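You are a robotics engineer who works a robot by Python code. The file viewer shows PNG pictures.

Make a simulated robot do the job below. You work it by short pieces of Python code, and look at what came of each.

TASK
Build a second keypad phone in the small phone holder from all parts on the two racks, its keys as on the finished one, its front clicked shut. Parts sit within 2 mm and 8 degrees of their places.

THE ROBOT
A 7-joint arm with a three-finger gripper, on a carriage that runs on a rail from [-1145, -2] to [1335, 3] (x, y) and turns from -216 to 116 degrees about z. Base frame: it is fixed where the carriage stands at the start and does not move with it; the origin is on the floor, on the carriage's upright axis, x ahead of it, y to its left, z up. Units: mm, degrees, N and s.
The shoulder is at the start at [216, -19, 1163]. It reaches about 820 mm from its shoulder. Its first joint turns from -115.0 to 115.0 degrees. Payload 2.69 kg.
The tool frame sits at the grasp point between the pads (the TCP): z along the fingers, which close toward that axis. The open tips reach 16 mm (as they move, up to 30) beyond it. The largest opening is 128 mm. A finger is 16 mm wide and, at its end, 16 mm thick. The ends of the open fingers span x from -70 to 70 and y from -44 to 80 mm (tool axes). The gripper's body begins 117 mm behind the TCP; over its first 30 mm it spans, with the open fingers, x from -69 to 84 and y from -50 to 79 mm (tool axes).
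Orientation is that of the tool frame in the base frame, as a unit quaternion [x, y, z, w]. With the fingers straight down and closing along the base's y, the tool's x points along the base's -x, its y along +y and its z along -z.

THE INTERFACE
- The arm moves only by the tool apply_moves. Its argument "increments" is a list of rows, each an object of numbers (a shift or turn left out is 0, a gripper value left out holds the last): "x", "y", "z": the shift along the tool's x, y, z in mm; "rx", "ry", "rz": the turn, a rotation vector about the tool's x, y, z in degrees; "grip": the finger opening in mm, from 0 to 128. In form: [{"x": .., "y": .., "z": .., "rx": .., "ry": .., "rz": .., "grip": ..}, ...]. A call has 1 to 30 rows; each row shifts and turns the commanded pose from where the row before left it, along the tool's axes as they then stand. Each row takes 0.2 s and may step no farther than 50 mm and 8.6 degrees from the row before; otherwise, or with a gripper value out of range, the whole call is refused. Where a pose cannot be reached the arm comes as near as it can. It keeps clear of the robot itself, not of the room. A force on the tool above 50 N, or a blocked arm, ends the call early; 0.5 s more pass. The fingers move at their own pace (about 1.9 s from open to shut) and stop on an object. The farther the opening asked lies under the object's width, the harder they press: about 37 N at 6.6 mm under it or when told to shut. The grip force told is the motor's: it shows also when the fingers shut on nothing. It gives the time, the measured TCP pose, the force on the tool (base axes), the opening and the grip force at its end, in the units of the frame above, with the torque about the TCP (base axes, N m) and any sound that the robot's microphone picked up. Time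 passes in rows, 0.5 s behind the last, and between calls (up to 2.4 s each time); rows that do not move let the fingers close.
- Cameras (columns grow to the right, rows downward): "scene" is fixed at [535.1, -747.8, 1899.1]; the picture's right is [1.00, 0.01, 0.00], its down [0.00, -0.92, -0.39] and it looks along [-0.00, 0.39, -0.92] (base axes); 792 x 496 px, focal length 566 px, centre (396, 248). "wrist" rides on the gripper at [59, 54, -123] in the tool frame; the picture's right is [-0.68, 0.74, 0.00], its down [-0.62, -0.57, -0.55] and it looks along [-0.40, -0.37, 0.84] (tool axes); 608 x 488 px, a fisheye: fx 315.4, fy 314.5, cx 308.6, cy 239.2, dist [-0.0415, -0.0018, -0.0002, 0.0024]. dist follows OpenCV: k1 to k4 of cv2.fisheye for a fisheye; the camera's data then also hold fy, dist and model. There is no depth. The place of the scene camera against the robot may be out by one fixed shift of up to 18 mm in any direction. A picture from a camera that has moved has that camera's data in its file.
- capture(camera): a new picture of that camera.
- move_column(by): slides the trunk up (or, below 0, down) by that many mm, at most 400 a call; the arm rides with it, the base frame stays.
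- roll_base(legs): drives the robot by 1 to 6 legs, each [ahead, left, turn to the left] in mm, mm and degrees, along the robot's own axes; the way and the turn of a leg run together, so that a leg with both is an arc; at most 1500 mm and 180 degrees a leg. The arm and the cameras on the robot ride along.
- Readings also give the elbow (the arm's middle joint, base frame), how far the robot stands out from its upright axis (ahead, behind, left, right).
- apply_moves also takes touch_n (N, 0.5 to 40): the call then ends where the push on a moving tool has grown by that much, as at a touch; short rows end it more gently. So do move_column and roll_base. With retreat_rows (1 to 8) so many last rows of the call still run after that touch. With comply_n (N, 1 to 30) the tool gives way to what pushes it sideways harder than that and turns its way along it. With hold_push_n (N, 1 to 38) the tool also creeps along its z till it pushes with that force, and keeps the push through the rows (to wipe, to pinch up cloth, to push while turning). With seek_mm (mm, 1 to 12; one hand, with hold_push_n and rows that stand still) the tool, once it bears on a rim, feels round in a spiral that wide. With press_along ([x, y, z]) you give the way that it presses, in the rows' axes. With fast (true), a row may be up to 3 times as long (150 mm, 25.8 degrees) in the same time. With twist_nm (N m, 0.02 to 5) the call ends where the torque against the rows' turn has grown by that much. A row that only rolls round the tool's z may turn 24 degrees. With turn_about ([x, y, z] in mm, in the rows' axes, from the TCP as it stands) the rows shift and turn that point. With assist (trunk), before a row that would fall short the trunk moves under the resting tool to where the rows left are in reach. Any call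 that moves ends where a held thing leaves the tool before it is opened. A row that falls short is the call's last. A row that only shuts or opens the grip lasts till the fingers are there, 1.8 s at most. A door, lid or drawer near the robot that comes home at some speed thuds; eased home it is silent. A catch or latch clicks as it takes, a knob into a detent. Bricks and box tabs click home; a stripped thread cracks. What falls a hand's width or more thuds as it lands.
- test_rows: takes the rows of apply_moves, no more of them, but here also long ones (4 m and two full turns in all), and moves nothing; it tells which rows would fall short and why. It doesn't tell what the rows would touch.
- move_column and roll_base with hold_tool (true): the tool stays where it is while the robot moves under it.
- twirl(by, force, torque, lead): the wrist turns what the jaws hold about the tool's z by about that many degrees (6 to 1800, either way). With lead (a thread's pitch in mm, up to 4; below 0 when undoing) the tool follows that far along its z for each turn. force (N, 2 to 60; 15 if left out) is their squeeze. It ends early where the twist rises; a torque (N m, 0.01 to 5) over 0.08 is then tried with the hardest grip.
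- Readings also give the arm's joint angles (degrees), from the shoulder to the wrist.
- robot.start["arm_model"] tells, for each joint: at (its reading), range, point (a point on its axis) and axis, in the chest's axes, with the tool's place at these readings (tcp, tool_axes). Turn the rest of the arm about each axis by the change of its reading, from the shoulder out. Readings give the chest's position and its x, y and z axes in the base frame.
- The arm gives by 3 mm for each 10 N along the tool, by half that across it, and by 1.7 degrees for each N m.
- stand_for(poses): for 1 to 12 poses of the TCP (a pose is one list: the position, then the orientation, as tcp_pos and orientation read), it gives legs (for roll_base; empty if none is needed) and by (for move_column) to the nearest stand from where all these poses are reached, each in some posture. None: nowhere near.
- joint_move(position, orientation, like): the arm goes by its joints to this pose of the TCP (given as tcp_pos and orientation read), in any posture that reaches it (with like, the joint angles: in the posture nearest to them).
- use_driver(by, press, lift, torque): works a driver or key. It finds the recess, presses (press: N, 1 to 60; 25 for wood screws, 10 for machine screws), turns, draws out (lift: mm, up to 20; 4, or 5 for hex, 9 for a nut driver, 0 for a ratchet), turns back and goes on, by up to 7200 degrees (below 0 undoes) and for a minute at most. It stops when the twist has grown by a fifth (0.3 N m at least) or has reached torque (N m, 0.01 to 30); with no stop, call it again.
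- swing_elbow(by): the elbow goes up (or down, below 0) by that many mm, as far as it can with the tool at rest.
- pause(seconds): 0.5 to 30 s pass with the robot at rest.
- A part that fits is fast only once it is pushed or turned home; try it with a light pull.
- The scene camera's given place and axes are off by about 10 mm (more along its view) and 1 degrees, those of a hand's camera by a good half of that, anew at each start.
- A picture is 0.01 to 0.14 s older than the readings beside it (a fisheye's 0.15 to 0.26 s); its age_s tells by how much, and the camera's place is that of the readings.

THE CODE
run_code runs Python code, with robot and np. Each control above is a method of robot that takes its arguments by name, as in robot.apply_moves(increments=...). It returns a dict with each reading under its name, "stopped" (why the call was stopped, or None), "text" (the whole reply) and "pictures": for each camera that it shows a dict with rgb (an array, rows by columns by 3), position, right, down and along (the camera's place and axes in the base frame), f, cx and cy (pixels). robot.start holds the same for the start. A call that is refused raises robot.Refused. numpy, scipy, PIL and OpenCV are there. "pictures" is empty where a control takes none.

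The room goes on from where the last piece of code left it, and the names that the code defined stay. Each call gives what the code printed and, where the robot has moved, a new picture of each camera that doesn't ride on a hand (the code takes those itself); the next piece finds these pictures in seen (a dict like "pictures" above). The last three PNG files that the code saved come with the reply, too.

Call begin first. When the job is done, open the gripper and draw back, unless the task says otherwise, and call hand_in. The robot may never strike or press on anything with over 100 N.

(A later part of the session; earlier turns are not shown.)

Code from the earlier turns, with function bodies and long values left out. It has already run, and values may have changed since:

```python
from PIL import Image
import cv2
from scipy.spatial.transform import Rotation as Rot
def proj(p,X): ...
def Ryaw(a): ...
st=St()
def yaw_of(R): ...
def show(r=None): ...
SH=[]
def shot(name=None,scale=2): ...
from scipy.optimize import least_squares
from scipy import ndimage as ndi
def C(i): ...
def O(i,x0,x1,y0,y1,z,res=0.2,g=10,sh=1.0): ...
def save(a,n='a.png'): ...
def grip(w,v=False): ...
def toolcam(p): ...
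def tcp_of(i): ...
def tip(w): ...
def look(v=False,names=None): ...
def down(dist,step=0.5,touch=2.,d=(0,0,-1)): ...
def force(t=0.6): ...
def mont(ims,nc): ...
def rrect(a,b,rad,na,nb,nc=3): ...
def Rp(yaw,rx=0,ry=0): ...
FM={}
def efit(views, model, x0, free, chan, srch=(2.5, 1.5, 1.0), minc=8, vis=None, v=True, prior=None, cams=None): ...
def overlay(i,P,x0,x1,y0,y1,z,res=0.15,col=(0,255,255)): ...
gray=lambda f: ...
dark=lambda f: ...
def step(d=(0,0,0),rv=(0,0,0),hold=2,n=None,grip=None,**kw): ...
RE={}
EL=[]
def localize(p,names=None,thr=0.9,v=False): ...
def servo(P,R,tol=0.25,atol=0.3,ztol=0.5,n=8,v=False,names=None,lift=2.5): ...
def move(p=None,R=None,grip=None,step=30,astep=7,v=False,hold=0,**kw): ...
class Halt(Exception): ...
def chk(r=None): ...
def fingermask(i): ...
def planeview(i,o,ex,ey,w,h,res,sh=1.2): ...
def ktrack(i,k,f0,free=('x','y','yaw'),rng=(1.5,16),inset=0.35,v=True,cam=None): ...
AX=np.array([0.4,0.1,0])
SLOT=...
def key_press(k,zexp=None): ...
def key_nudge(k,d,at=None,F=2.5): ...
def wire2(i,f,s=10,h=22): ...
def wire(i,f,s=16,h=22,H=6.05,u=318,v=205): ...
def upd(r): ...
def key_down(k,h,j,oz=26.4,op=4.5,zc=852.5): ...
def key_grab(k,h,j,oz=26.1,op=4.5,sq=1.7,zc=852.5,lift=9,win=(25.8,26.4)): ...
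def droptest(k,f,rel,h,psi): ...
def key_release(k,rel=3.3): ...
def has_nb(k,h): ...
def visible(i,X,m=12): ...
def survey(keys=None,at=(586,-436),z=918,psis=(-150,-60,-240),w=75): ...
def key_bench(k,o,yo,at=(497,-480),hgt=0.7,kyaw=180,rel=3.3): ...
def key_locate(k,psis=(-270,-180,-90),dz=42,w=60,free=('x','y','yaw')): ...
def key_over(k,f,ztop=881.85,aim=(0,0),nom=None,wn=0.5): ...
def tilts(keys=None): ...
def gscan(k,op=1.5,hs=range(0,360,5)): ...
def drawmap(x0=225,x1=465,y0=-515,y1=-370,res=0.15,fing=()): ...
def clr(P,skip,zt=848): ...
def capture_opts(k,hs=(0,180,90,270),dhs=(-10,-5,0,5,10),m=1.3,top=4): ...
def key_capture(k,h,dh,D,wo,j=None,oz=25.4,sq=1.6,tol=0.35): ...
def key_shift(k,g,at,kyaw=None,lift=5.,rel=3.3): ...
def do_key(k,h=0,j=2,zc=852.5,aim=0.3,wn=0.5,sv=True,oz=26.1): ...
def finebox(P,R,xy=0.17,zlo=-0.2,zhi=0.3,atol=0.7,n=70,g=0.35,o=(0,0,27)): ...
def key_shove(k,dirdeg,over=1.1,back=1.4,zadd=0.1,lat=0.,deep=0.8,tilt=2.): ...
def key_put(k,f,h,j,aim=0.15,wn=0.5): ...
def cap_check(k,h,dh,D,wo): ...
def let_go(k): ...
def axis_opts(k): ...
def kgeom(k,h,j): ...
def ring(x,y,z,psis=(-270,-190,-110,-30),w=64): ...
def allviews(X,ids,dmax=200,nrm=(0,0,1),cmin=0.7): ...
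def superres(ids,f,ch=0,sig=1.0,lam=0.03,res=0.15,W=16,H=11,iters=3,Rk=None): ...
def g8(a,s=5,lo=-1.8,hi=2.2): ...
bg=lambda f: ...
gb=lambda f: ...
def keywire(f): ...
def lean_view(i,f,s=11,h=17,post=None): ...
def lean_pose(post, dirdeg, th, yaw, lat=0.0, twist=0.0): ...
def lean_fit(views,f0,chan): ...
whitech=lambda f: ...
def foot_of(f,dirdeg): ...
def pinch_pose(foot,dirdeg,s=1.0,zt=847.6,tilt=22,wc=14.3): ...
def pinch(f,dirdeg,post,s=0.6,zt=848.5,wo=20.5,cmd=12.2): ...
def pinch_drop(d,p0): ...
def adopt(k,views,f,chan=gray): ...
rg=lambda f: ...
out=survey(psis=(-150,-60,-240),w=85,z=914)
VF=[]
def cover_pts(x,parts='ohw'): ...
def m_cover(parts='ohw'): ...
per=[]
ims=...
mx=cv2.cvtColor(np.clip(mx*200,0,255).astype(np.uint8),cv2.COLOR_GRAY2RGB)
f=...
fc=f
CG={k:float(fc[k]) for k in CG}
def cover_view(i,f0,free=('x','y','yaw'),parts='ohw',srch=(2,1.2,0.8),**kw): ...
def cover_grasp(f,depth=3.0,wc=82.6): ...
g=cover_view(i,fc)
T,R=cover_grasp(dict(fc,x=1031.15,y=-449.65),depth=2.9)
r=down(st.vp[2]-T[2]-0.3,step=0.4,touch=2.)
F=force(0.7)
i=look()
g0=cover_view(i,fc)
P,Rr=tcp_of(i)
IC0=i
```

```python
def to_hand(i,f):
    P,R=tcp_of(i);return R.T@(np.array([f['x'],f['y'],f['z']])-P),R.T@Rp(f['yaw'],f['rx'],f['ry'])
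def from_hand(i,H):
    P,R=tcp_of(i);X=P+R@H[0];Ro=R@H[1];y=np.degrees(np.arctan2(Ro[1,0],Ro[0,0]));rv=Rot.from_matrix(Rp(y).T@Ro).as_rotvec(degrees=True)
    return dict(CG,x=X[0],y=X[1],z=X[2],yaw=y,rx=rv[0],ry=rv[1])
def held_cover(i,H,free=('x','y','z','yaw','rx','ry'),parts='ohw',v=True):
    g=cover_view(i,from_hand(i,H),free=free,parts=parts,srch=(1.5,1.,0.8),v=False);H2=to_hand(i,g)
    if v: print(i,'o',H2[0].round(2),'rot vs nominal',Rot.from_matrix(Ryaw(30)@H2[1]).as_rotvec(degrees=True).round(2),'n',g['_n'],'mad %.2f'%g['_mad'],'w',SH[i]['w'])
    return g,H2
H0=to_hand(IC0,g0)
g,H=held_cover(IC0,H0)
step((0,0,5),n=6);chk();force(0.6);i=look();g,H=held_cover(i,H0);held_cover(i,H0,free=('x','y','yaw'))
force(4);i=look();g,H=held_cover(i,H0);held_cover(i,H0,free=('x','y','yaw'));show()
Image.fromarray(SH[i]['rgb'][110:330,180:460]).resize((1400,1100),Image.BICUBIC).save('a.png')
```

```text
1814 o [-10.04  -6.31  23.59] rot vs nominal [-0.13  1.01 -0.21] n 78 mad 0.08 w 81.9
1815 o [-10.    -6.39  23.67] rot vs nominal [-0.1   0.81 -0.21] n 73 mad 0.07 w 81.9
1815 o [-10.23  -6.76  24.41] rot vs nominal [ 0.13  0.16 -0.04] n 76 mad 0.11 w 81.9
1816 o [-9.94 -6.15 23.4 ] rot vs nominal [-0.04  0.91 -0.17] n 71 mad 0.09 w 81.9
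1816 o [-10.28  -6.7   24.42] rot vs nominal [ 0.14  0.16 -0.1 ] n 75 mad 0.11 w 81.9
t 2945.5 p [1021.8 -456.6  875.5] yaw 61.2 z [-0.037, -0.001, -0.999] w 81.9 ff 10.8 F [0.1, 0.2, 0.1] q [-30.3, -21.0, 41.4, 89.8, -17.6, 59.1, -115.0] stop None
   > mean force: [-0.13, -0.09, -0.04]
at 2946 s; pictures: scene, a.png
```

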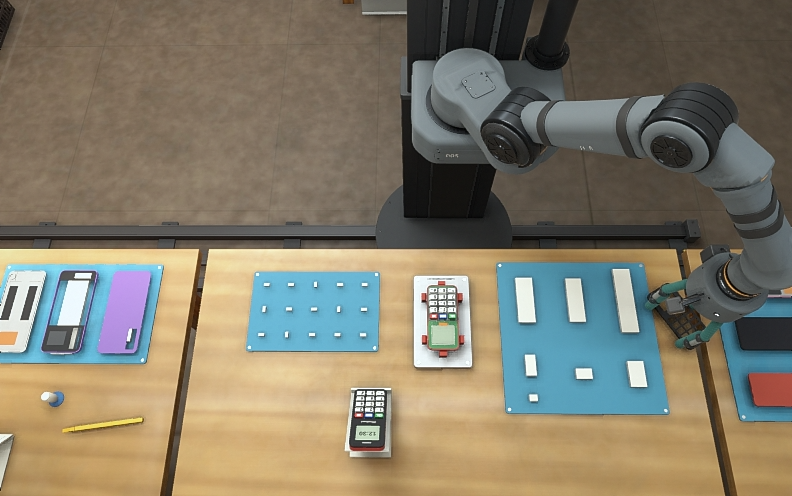

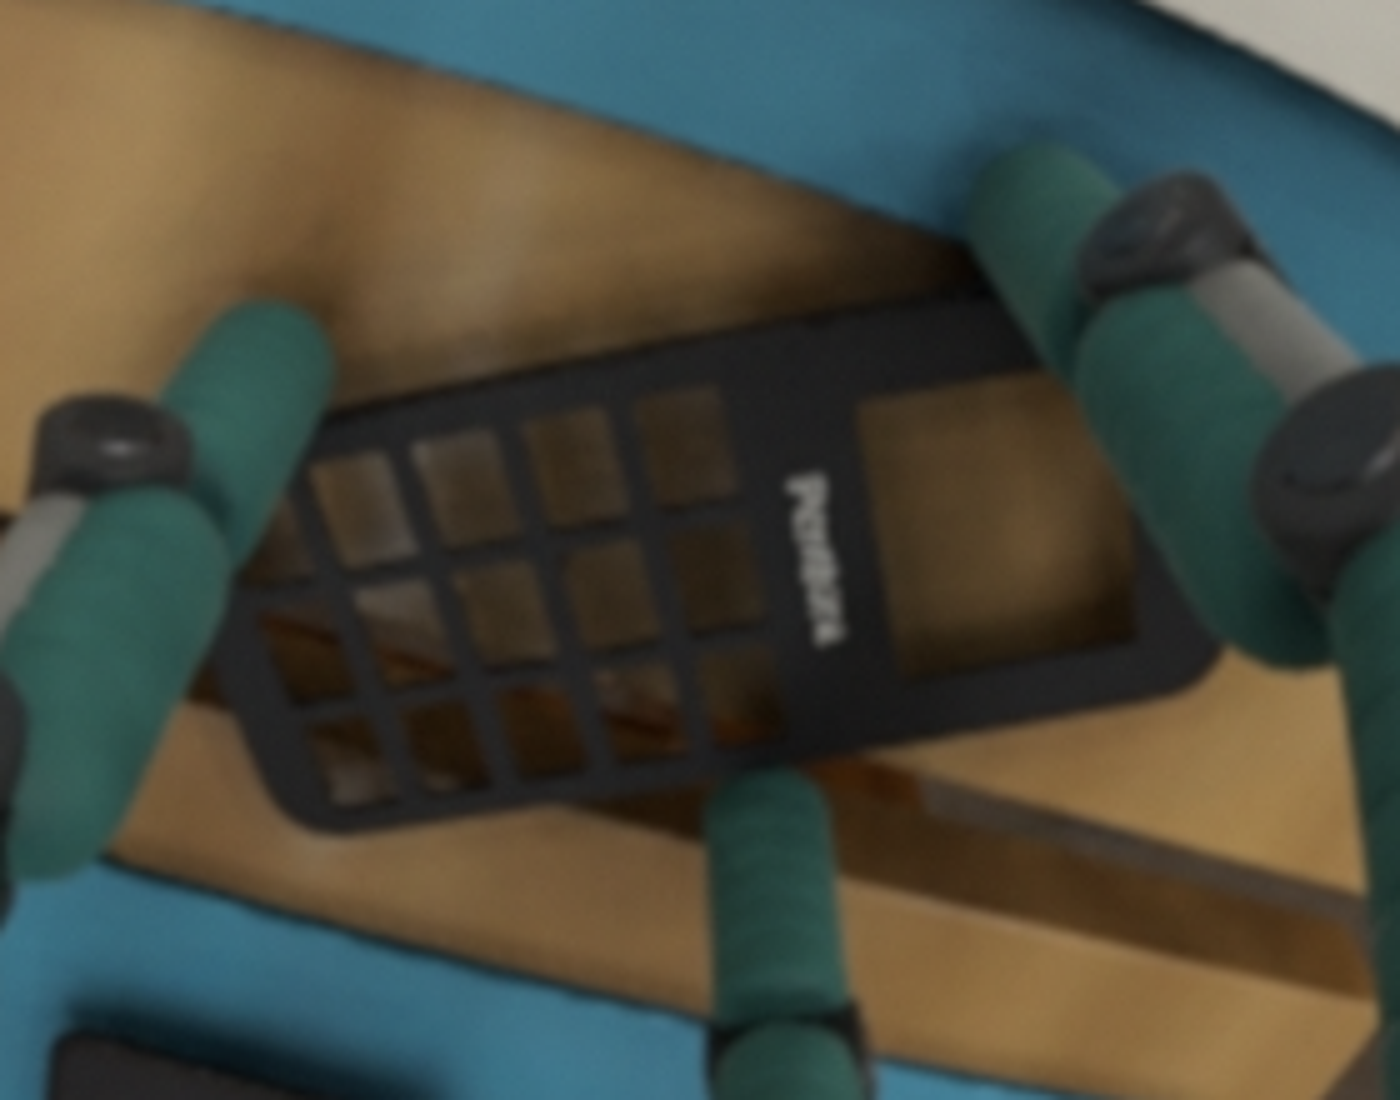

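```python
step((0,0,13),n=6);chk()
move((985,-470,888),61.3,step=8,hold=1);chk()
move((850,-490,888),step=12,hold=1);chk()
print(st.q)
move((800,-490,888),-45,step=10,astep=4,hold=1);chk()
move((740,-490,888),-149.9,step=10,astep=4,hold=2);chk()
force(0.5);i=look();g,H=held_cover(i,H);show()
force(0.5);i=look();g,H=held_cover(i,H)
Image.fromarray(SH[i]['rgb']).resize((1216,976),Image.BICUBIC).save('a.png')
```

```text
[ -13.4  -20.6   27.7  114.4  -12.2   44.4 -128.7]
1817 o [-9.88 -6.14 23.17] rot vs nominal [-0.15  1.31 -0.16] n 85 mad 0.08 w 81.9
t 2964.1 p [ 741.2 -488.4  888.2] yaw -149.5 z [0.0, 0.0, -1.0] w 81.9 ff 10.3 F [-0.2, -0.4, -0.4] q [-32.5, 27.2, 22.0, 124.5, -9.8, 38.7, 54.2] stop None
   > mean force: [0.02, -0.49, 0.39]
1818 o [-9.9  -6.17 23.18] rot vs nominal [-0.17  1.27 -0.15] n 85 mad 0.07 w 81.9
at 2965 s; pictures: scene, a.png
```

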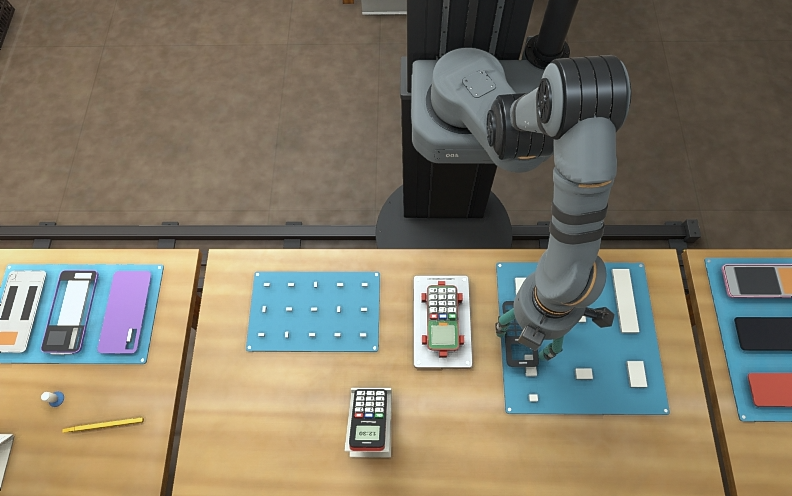

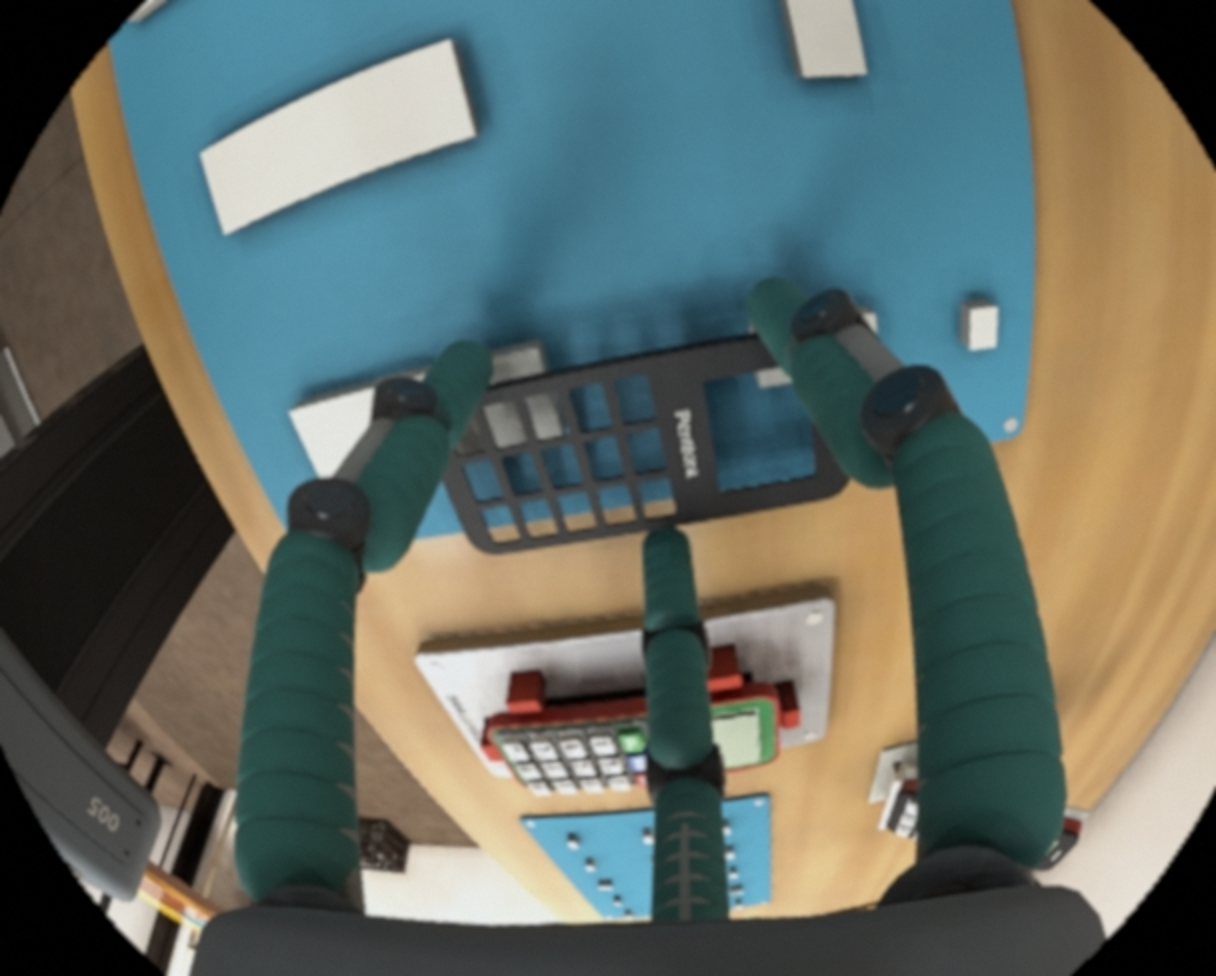

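```python
print({k:{q:round(float(v),2) for q,v in x.items() if q in 'x y z a b yaw'.split()} for k,x in RE.items() if k[0]!='q'})
R=Ryaw(-149.9);T=np.array([746.,-420,859.5])-R@np.array([-10.05,-6.3,23.6])
move(T+[0,0,4],R,step=8,hold=1);chk()
i=servo(T,R,tol=0.6,ztol=0.8,atol=0.5,n=4)
r=down(8,step=0.35,touch=1.5);F=force(0.6);i=look();g,H=held_cover(i,H);print(r['stopped'],F,st.vp,'top z by 23.6: %.2f'%(st.vp[2]-23.6))
IA=i
```

```text
{'P1': {'x': 746.15, 'y': -420.12, 'z': 852.58, 'yaw': 0.15, 'a': 32.15, 'b': 89.48}, 'P2': {'x': 841.23, 'y': -420.42, 'z': 853.23, 'yaw': 0.15, 'a': 29.85, 'b': 87.08}, 'P3': {'x': 935.73, 'y': -420.47, 'z': 852.49, 'yaw': 0.15, 'a': 32.1, 'b': 127.18}, 'P4': {'x': 746.5, 'y': -545.1, 'z': 852.66, 'yaw': 0.15, 'a': 18.95, 'b': 38.25}, 'P5': {'x': 841.22, 'y': -559.88, 'z': 852.73, 'yaw': 0.15, 'a': 28.95, 'b': 18.82}, 'P6': {'x': 936.05, 'y': -559.82, 'z': 852.7, 'yaw': 0.15, 'a': 28.93, 'b': 46.25}, 'P7': {'x': 746.51, 'y': -602.91, 'z': 852.71, 'yaw': 0.15, 'a': 14.64, 'b': 11.27}, 'plate': {'x': 585.87, 'y': -460.35, 'z': 849.89, 'yaw': 0.23, 'a': 106.96, 'b': 179.0}}
servo 3 e [-0.67  0.42  0.28] rv [ 0.04  0.03 -0.09]
1823 o [-10.01  -6.05  23.46] rot vs nominal [-0.4   0.73 -0.4 ] n 68 mad 0.05 w 81.9
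stopped in row 18: the force on the tool changed by as much as was asked; the commanded pose now lies on the row's line, as far along as the tool got [-0.27  0.32  0.2 ] [ 758.38 -420.98  877.69] top z by 23.6: 854.09
at 2975 s; pictures: scene
```

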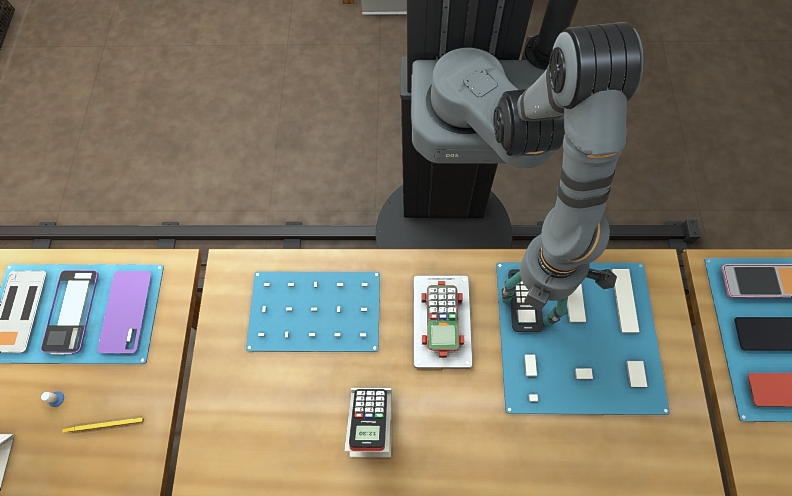

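```python
grip(89);force(0.6);IB=look();held_cover(IB,H)
step((0,0,12),n=4);chk()
VG=[]
for psi in (-150,-220,-80,-10,40):
    move((746,-420,905),psi,grip=115,hold=2);chk();force(0.5);VG.append(look(v=True))
f=dict(CG,x=746.2,y=-420.5,z=854.1,yaw=180.1,rx=0,ry=0)
fp=efit(VG,m_cover(),f,['x','y','z','yaw','rx','ry','a','b','r','ha','hb','hy','hx','wa','wb','wy'],dark,srch=(2,1.2,0.8),minc=5,vis=lambda d:d<-0.05)
P,N=m_cover()(fp)
save(mont([overlay(i,P,710,782,-488,-352,fp['z'],0.19) for i in VG],5))
```

```text
1824 o [-10.43  -6.34  23.72] rot vs nominal [-0.47  0.41 -0.39] n 76 mad 0.07 w 88.8
loc 1825 108 ['b1'] [ 1.48 -0.37  1.01 -0.05  0.2  -0.01] mad 0.10
loc 1826 143 ['h3', 'h4', 'b1'] [-0.64 -0.63 -0.18 -0.06 -0.03 -0.03] mad 0.11
loc 1827 150 ['b1'] [ 1.88 -1.1  -0.08 -0.01  0.29  0.03] mad 0.14
loc 1828 158 ['b1'] [-1.57 -2.21  0.54  0.34 -0.26  0.03] mad 0.16
loc 1829 113 ['h4', 'b1', 'b4'] [ 0.63 -0.45  0.1   0.08  0.01  0.02] mad 0.11
{'a': 58.13, 'b': 124.33, 'r': 9.4, 'ha': 14.74, 'hb': 9.55, 'hy': -23.92, 'hx': 0.07, 'wa': 12869.84, 'wb': -20446.66, 'wy': -10203.19, 'x': 745.55, 'y': -420.43, 'z': 853.4, 'yaw': 180.07, 'rx': -0.05, 'ry': -0.41, '_n': 475.0, '_mad': 0.09}
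at 2992 s; pictures: scene, a.png
```

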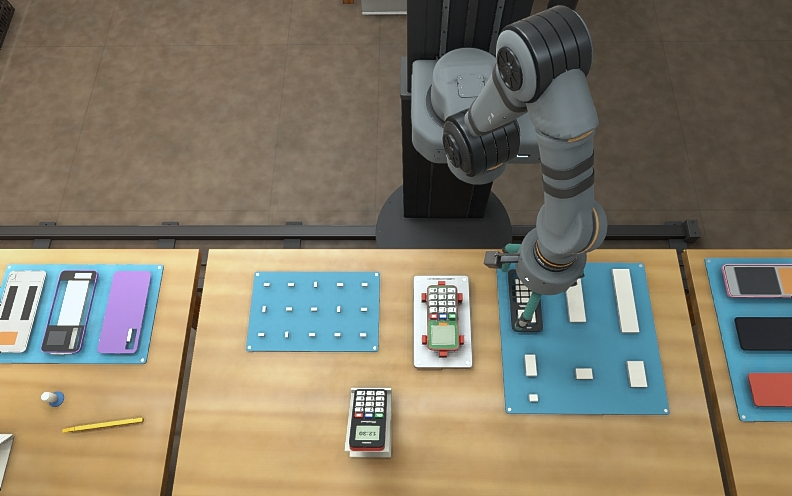

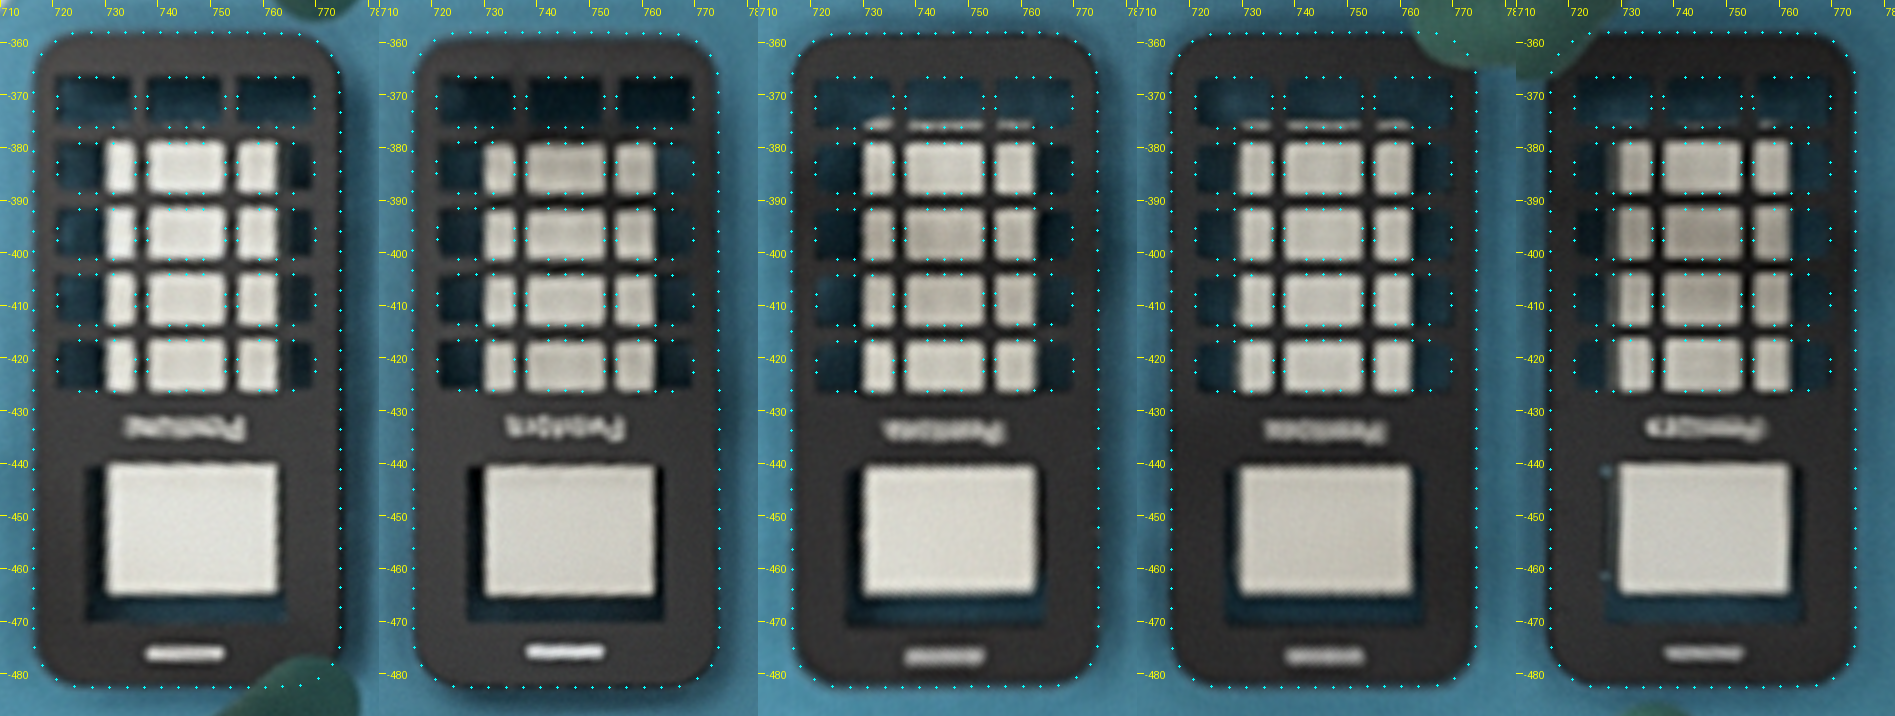

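```python
print([(e[0],len(e[1])) for e in EL if e[0][0]!='q'])
EL_all=list(EL);EL[:]=[e for e in EL if e[0]!='P1']
for i in VG+[IA,IB]: localize(i,v=True)
def patch_z(views,X,w,h,zs):
    out=[]
    for z in zs:
        A=[gray(planeview(i,[X[0],X[1],z],np.array([1.,0,0]),np.array([0,1.,0]),w,h,0.15,0).astype(np.float32)).ravel() for i in views]
        c=np.corrcoef(A);out.append((c.sum()-len(A))/(len(A)*(len(A)-1)))
    out=np.array(out);k=out.argmax();return round(float(zs[k]),2),round(float(out[k]),3)
zs=np.arange(852,856,0.05)
print('logo',patch_z(VG,(745.5,-433.5),28,7,zs),'ear',patch_z(VG,(745.5,-476.3),20,6,zs))
f=dict(CG,x=745.55,y=-420.43,z=853.7,yaw=180.07,rx=0,ry=0)
fo=efit(VG,m_cover('o'),f,['x','y','z','yaw','rx','ry','a','b','r'],dark,srch=(1.5,1.,0.8),minc=5,vis=lambda d:d<-0.05)
fo=efit(VG,m_cover('o'),dict(f,a=58,b=124,r=9),['x','y','z','yaw'],dark,srch=(1.5,1.,0.8),minc=5,vis=lambda d:d<-0.05)
def m_mid(x):
    Ps=[];Ns=[]
    for r in range(4):
        P,N=rrect(x['ha'],x['hb'],2.,6,4,0);Ps.append(P+[x['hx'],x['hy']+(2-r)*12.5,0]);Ns.append(-N)
    R=Rp(x['yaw']);return np.vstack(Ps)@R.T+[x['x'],x['y'],x['z']],np.vstack(Ns)@R.T
fh=efit(VG,m_mid,dict(fo,z=853.8),['ha','hb','hx','hy'],dark,srch=(1.,0.7),minc=5,vis=lambda d:d<-0.05)
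fh=efit(VG,m_mid,dict(fo,z=853.8),['ha','hb','hx','hy','z'],dark,srch=(1.,0.7),minc=5,vis=lambda d:d<-0.02)
```

```text
[('P1', 38), ('P2', 36), ('P3', 52), ('P4', 18), ('P5', 14), ('P6', 22), ('P7', 8), ('plate', 72), ('blk', 48)]
loc 1825 78 ['b1', 'b4'] [ 1.21 -0.73  1.27  0.05  0.13 -0.01] mad 0.09
loc 1826 111 ['b1'] [ 0.26 -0.12  0.43 -0.18  0.2  -0.1 ] mad 0.09
loc 1827 115 ['b1'] [ 2.15 -1.   -0.1  -0.03  0.33  0.02] mad 0.11
loc 1828 124 ['b1'] [-1.7  -2.13  0.54  0.33 -0.28  0.05] mad 0.17
loc 1829 93 ['h4', 'b4'] [ 1.35 -0.82  0.88  0.25  0.18 -0.05] mad 0.14
loc 1823 75 ['b1'] [-0.18 -0.52  0.39 -0.02  0.09 -0.02] mad 0.08
loc 1824 74 ['b1'] [-0.05 -0.5   0.41 -0.02  0.14 -0.03] mad 0.08
logo (854.6, 0.973) ear (854.7, 0.98)
{'a': 58.33, 'b': 124.51, 'r': 9.55, 'ha': 14.38, 'hb': 9.95, 'hy': -24.27, 'hx': 0.11, 'wa': 37.8, 'wb': 30.66, 'wy': 34.9, 'x': 745.75, 'y': -420.37, 'z': 853.42, 'yaw': 180.03, 'rx': -0.07, 'ry': -0.66, '_n': 290.0, '_mad': 0.13}
{'a': 58.0, 'b': 124.0, 'r': 9.0, 'ha': 14.38, 'hb': 9.95, 'hy': -24.27, 'hx': 0.11, 'wa': 37.8, 'wb': 30.66, 'wy': 34.9, 'x': 745.6, 'y': -420.32, 'z': 853.77, 'yaw': 180.0, 'rx': 0.0, 'ry': 0.0, '_n': 287.0, '_mad': 0.15}
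{'a': 58.0, 'b': 124.0, 'r': 9.0, 'ha': 15.02, 'hb': 9.63, 'hy': -23.94, 'hx': 0.14, 'wa': 37.8, 'wb': 30.66, 'wy': 34.9, 'x': 745.6, 'y': -420.32, 'z': 853.8, 'yaw': 180.0, 'rx': 0.0, 'ry': 0.0, '_n': 166.0, '_mad': 0.08}
{'a': 58.0, 'b': 124.0, 'r': 9.0, 'ha': 15.44, 'hb': 10.09, 'hy': -23.9, 'hx': 0.09, 'wa': 37.8, 'wb': 30.66, 'wy': 34.9, 'x': 745.6, 'y': -420.32, 'z': 854.65, 'yaw': 180.0, 'rx': 0.0, 'ry': 0.0, '_n': 194.0, '_mad': 0.06}
at 2992 s; pictures: none, as the robot has not moved
```

```python
def cover_pts(x,parts='ohw'):
    Ps=[];Ns=[]
    if 'o' in parts: P,N=rrect(x['a'],x['b'],x['r'],12,28,4);Ps.append(P+[0,0,-1.05]);Ns.append(N)
    if 'w' in parts: P,N=rrect(x['wa'],x['wb'],2.5,10,8,0);Ps.append(P+[0,x['wy'],0]);Ns.append(-N)
    if 'h' in parts:
        for r in range(5):
            for c in range(3):
                P,N=rrect(x['ha'],x['hb'],2.5,3,2,0);Ps.append(P+[x['hx']+(c-1)*17,x['hy']+(2-r)*12.5,0]);Ns.append(-N)
    return np.vstack(Ps),np.vstack(Ns)
f=dict(fc,z=847.05)
f=efit(VF,m_cover(),f,['x','y','yaw','a','b','r','ha','hb','hy','hx','wa','wb','wy'],dark,srch=(1.2,0.8),minc=4,vis=lambda d:d<-0.05)
CG=dict(a=58.2,b=124.2,r=9.3,ha=15.1,hb=10.1,hy=-24.,hx=0.,wa=float(f['wa']),wb=float(f['wb']),wy=35.)
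FP=dict(CG,x=745.6,y=-420.35,z=854.6,yaw=180.02,rx=0,ry=0)
LOGO=np.mean([gray(planeview(i,np.array([FP['x'],FP['y'],854.65])+Rp(FP['yaw'])@[0,13.,0],Rp(FP['yaw'])[:,0],Rp(FP['yaw'])[:,1],28,7.5,0.15,0).astype(np.float32)) for i in VG],0)
def logo_fit(i,f):
    U,V=np.meshgrid(np.arange(-14,14,0.15),np.arange(3.75,-3.75,-0.15));L=np.c_[U.ravel(),V.ravel()+13,0*U.ravel()+0.05];t=LOGO.ravel();t=(t-t.mean())/t.std()
    c=C(i);Gs=ndi.spline_filter(gray(SH[i]['rgb'].astype(np.float32)),3);R=Rp(f['yaw'],f['rx'],f['ry'])
    def r(d):
        uv=proj(c,L@R.T+[f['x']+d[0]-10,f['y']+d[1]-10,f['z']]);g=ndi.map_coordinates(Gs,[uv[:,1],uv[:,0]],order=3,prefilter=False);return (g-g.mean())/g.std()-t
    s=least_squares(r,[10,10.],diff_step=0.003);return np.array([f['x'],f['y']])+s.x-10,1-np.mean(s.fun**2)/2
for i in VG: print(i,logo_fit(i,FP))
print('template centroid',[ (np.sum((LOGO-LOGO.min())**2*g_)/np.sum((LOGO-LOGO.min())**2)).round(2) for g_ in np.meshgrid(np.arange(-14,14,0.15),np.arange(3.75,-3.75,-0.15))])
T,R=cover_grasp(FP,depth=3.6);print(T,yaw_of(R))
move((T[0],T[1],905),-60,grip=92);move((T[0],T[1],905),R,grip=90,hold=2);chk()
i=servo(T+[0,0,8],R,tol=0.5,ztol=0.8,atol=0.3,n=4)
r=down(st.vp[2]-T[2]-0.5,step=0.6,touch=2.);chk()
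i=finebox(T,R,xy=0.35,zlo=-0.3,zhi=0.3,atol=0.3,n=30)
grip(79.8);F=force(0.7);i=look();print('w',st.w,'ff',st.r['finger_force'],F,st.vp-T)
IC0=i;g0=cover_view(i,FP,parts='o');print(logo_fit(i,g0));g1=cover_view(i,FP,parts='oh');H0=to_hand(i,g0);print(H0[0]);held_cover(i,H0,parts='oh')
```

```text
{'x': 1031.27, 'y': -449.86, 'z': 847.05, 'yaw': 31.32, 'rx': 1.27, 'ry': 2.1, 'a': 58.1, 'b': 123.56, 'r': 8.9, '_n': 680.0, '_mad': 0.17, 'ha': 14.73, 'hb': 10.68, 'hy': -24.11, 'hx': 0.02, 'wa': 38.35, 'wb': 31.02, 'wy': 34.85}
1825 (array([ 745.65, -420.4 ]), np.float64(0.9931628645229594))
1826 (array([ 745.65, -420.36]), np.float64(0.9805698423514759))
1827 (array([ 745.73, -420.34]), np.float64(0.9963949570188972))
1828 (array([ 745.3 , -420.36]), np.float64(0.9964711584525923))
1829 (array([ 745.64, -420.28]), np.float64(0.9901745593679452))
template centroid [np.float64(-0.11), np.float64(-0.06)]
[ 757.53 -420.46  878.07] -149.98
servo 1 e [0.45 0.04 0.53] rv [-0.09 -0.09 -0.21]
finebox 2 True [ 0.07 -0.21  0.29] [-0.13 -0.17  0.29]
w 81.9 ff 10.3 [0.12 0.05 2.71] [ 0.14 -0.13  0.06]
{'a': 58.2, 'b': 124.2, 'r': 9.3, 'ha': 15.1, 'hb': 10.1, 'hy': -24.0, 'hx': 0.0, 'wa': 38.35, 'wb': 31.02, 'wy': 35.0, 'x': 745.43, 'y': -419.49, 'z': 854.6, 'yaw': 179.84, 'rx': 0.0, 'ry': 0.0, '_n': 34.0, '_mad': 0.07}
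(array([ 745.54, -419.81]), np.float64(0.9760343772552187))
{'a': 58.2, 'b': 124.2, 'r': 9.3, 'ha': 15.1, 'hb': 10.1, 'hy': -24.0, 'hx': 0.0, 'wa': 38.35, 'wb': 31.02, 'wy': 35.0, 'x': 745.45, 'y': -419.74, 'z': 854.6, 'yaw': 179.76, 'rx': 0.0, 'ry': 0.0, '_n': 68.0, '_mad': 0.07}
[-9.99 -7.   23.58]
1835 o [-10.22  -6.83  23.8 ] rot vs nominal [-0.51  0.11 -0.27] n 68 mad 0.05 w 81.9
at 3006 s; pictures: scene
```

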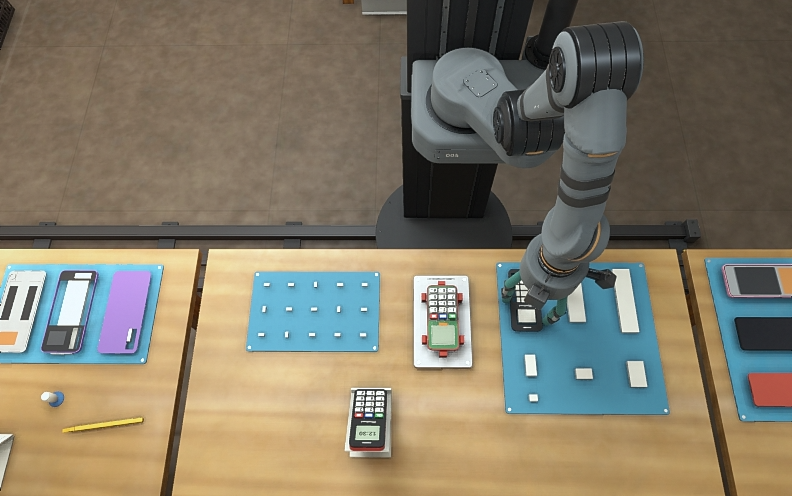

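```python
step((0,0,12),n=8);chk()
move((700,-450,915),step=10,hold=2);chk()
def hand_meas(H,n=3,v=True):
    os=[];ys=[];Hs=[]
    for _ in range(n):
        force(0.5);i=look();g,H2=held_cover(i,H,free=('x','y','yaw'),v=False);(x,y),cc=logo_fit(i,g);Hl=to_hand(i,dict(g,x=x,y=y))
        os.append(np.r_[H2[0],Hl[0]]);Hs.append(H2[1])
    o=np.mean(os,0);Rm=Rot.from_matrix(Hs).mean().as_matrix()
    if v: print('edges',o[:3].round(2),'logo',o[3:].round(2),'rot',Rot.from_matrix(Ryaw(30)@Rm).as_rotvec(degrees=True).round(2),'cc %.3f'%cc,'n',g['_n'])
    return ((o[:3]+o[3:])/2,Rm),i
H1,i=hand_meas(H0);held_cover(i,H1)
def cover_target(H,z,dx=0,dy=0,dyaw=0):
    R=Rp(180.12+dyaw)@H[1].T;return np.array([585.92+dx,-460.27+dy,z])-R@H[0],R
T,R=cover_target(H1,892);print(T,yaw_of(R),R[:,2])
move(T,R,step=10,hold=2);chk()
i=servo(T,R,tol=0.6,ztol=0.8,atol=0.3,n=4);localize(i,v=True)
H2,i=hand_meas(H1)
Image.fromarray(SH[i]['rgb'][110:330,180:460]).resize((1400,1100),Image.BICUBIC).save('a.png')
```

```text
edges [-10.03  -6.78  23.58] logo [-10.04  -6.66  23.58] rot [-0.06  0.22  0.07] cc 0.976 n 92
1838 o [-10.12  -6.86  23.7 ] rot vs nominal [-0.16  0.47 -0.01] n 92 mad 0.06 w 81.9
[ 598.06 -461.04  915.53] -149.94749283235024 [-0. -0. -1.]
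servo 3 e [ 1.14 -0.   -0.25] rv [ 0.05 -0.23  0.19]
loc 1842 46 ['k1', 'k2', 'h4', 'b1', 'b4'] [-0.32  0.22 -0.49  0.02  0.    0.04] mad 0.10
edges [-10.05  -6.81  23.58] logo [-10.07  -6.67  23.58] rot [-0.06  0.22  0.18] cc 0.977 n 82
at 3019 s; pictures: scene, a.png
```

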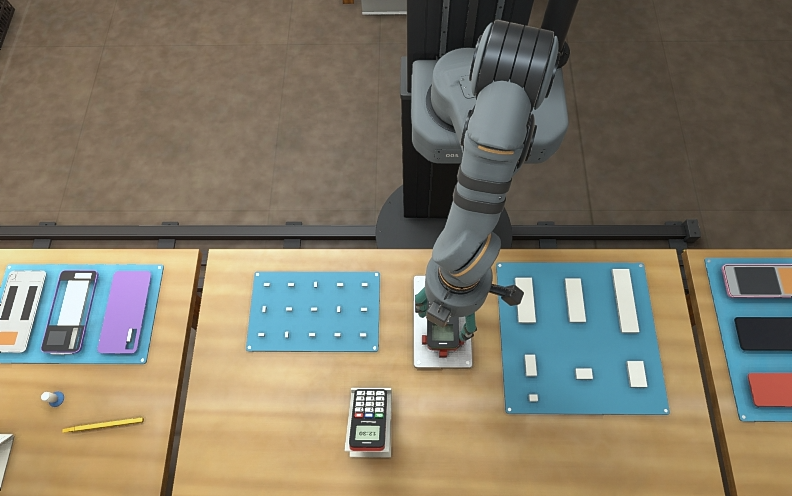

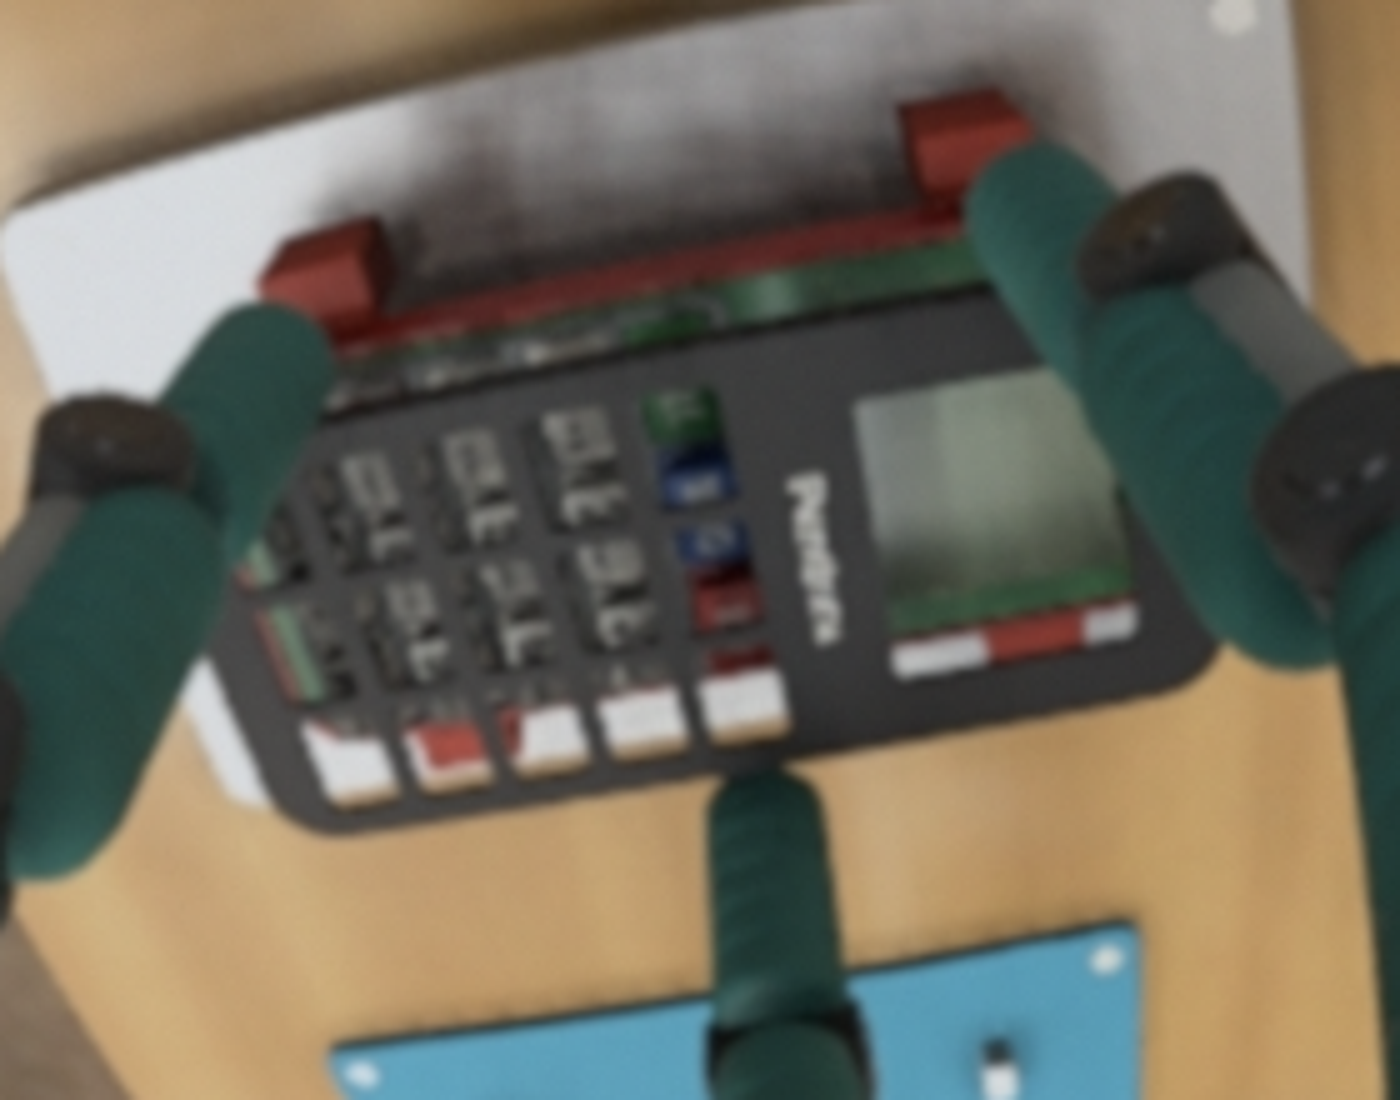

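```python
HCV=((H1[0]+H2[0])/2,Rot.from_matrix([H1[1],H2[1]]).mean().as_matrix())
look_plain=look
def look(v=False,names=None):
    p=shot();i=p['id'];m0=fingermask(i)
    if st.mask_cover:
        P=rrect(62,128,9,12,28,4)[0];P=np.vstack([P,P+[0,0,-5]])@HCV[1].T+HCV[0]
        m=m0.copy();cv2.fillConvexPoly(m,cv2.convexHull(proj(toolcam(i),P).astype(np.int32)),1);FM[i]=m
    localize(p,names,v=v);FM[i]=m0;P,R=tcp_of(i);st.vp=P;st.vR=R;return i
st.mask_cover=True
def cover_now():
    X=st.vp+st.vR@HCV[0];rv=Rot.from_matrix(st.vR@HCV[1]@Rp(180.12).T).as_rotvec(degrees=True)
    return (X-[585.92,-460.27,0]).round(2),rv.round(2)
i=look(v=True);print(cover_now())
T,R=cover_target(HCV,885.5);r=down(st.vp[2]-T[2],step=0.8,touch=2.);chk()
i=servo(T,R,tol=0.4,ztol=0.6,atol=0.2,n=4,lift=1.5)
T,R=cover_target(HCV,883.1);oK=HCV[0]+HCV[1]@[0,-24,0]
i=finebox(T,R,xy=0.2,zlo=-0.4,zhi=0.4,atol=0.25,n=45,o=oK);print(cover_now(),st.nloc,st.r['mean force'])
def cover_pic(i,z):
    o=O(i,550,622,-530,-390,z,0.12,g=0).copy();return np.clip(o*1.35,0,255).astype(np.uint8)
g=from_hand(i,HCV);o=cover_pic(i,879.85);c=C(i)
o2=o.copy()
for k in SLOT:
    for q in rrect(13.6,8.75,1.5,10,6,1)[0]+SLOT[k]: cv2.circle(o2,(int((q[0]-550)/0.12),int((-390-q[1])/0.12)),1,(255,0,0),-1)
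P=m_cover()(g)[0];Q=c['position']+(P-c['position'])*((879.85-c['position'][2])/(P[:,2]-c['position'][2]))[:,None]
for q in Q: cv2.circle(o2,(int((q[0]-550)/0.12),int((-390-q[1])/0.12)),1,(0,255,255),-1)
save(np.hstack([o,o2]))
for k in ('1','2','4','5','8','MENU','CALL'):
    f=ktrack(i,k,dict(x=out[k]['x'],y=out[k]['y'],z=879.85,yaw=out[k]['yaw']),free=('x','y'),rng=(0.5,0),inset=1.3,v=False);print(k,np.round([f['x']-out[k]['x'],f['y']-out[k]['y'],f['ncc']],2))
```

```text
loc 1846 38 ['k1', 'k2', 'h4', 'b1', 'b4'] [-0.47  0.33 -0.4   0.02 -0.    0.01] mad 0.11
(array([ -1.29,   0.09, 892.48]), array([-0.06,  0.23, -0.17]))
servo 3 e [ 0.21 -0.86  0.22] rv [ 0.05 -0.22  0.16]
finebox 13 True [-0.1   0.14 -0.27] [ 0.   -0.17  0.2 ]
(array([ -0.18,   0.14, 882.83]), array([-0.  ,  0.17, -0.2 ])) 47 [-0.03, -0.13, 0.28]
1 [-0.01 -0.16  0.92]
2 [ 0.04 -0.03  0.92]
4 [-0.08 -0.15  0.94]
5 [ 0.04 -0.02  0.87]
8 [ 0.09 -0.14  0.89]
MENU [ 0.08 -0.16  0.94]
CALL [ 0.05 -0.02  0.97]
at 3037 s; pictures: scene, a.png
```

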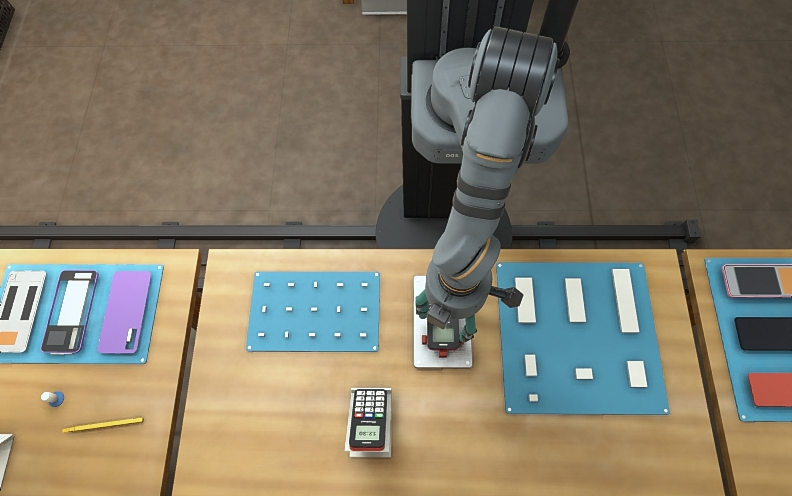

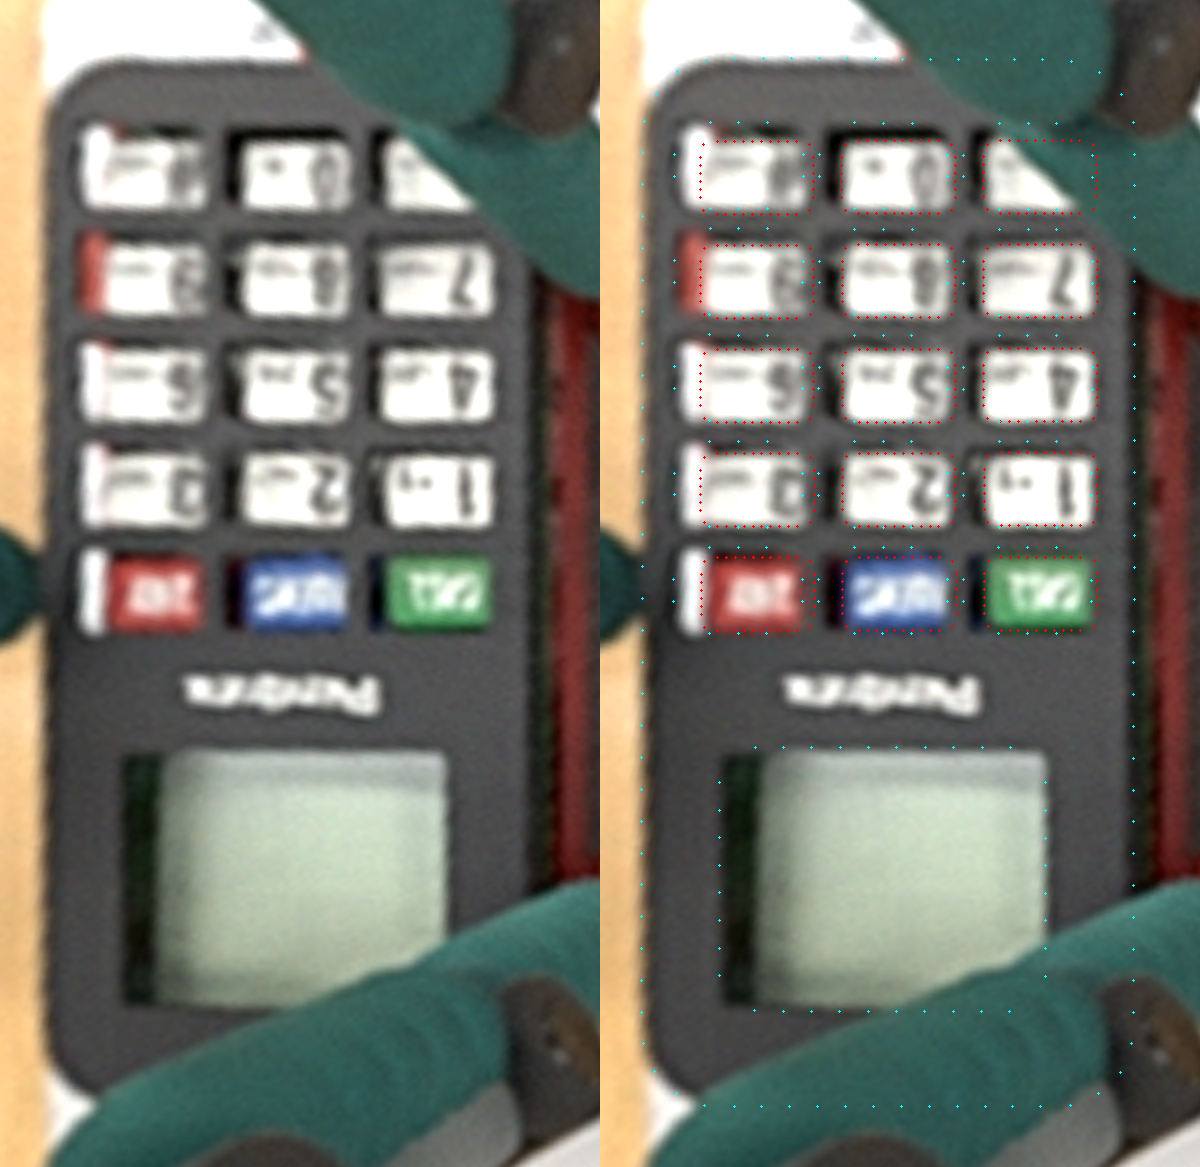

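```python
F0=force(0.8);print(F0)
for n in range(10):
    r=step((0,0,-0.7),n=2,hold=3);F=np.array(r['mean force'])-F0;i=look();X,rv=cover_now();print(n,X,rv,'F',F.round(1),r['stopped'] or '', 'snap' in r['text'])
    if F[2]>2.0 or r['stopped'] or 'heard' in r['text']: break
    if X[2]>881.9 and max(abs(X[0]),abs(X[1]))>0.5: print('drifted');break
held_cover(i,HCV,free=('x','y','yaw'));print(logo_fit(i,from_hand(i,HCV))[0]-[from_hand(i,HCV)[q] for q in 'xy'])
save(cover_pic(i,879.85))
```

```text
[ 0.12  0.07 -0.1 ]
0 [ -0.23   0.14 882.71] [-0.02  0.13 -0.19] F [-0.4 -0.6  0.2]  False
1 [ -0.11   0.05 881.9 ] [ 0.09  0.22 -0.18] F [-0.2  0.1 -0.1]  False
2 [ -0.13   0.03 881.89] [ 0.09  0.21 -0.18] F [-0.3 -0.2  0. ]  False
3 [ -0.14   0.15 880.82] [ 0.05  0.17 -0.19] F [-0.4  0.4 -0.1]  False
4 [ -0.23   0.14 879.7 ] [-0.07  0.15 -0.17] F [-0.1  0.  -0.3]  False
5 [ -0.19   0.33 879.76] [-0.1   0.17 -0.15] F [-0.2 -0.2  0.6]  False
6 [ -0.16   0.25 879.84] [-0.06  0.19 -0.17] F [-0.5 -0.1  0. ]  False
7 [ -0.15   0.09 878.69] [ 0.03  0.22 -0.21] F [-0.1 -0.2  0. ]  False
8 [ -0.13   0.21 877.75] [-0.03  0.2  -0.18] F [-0.1 -0.3 -0.1]  False
9 [ -0.19   0.07 877.07] [-0.12  0.19 -0.21] F [-0.2  0.3  1.3]  False
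1874 o [-9.39 -7.63 23.57] rot vs nominal [-0.06  0.22  0.09] n 70 mad 0.13 w 81.9
[-0.   -0.08]
at 3049 s; pictures: scene, a.png
```

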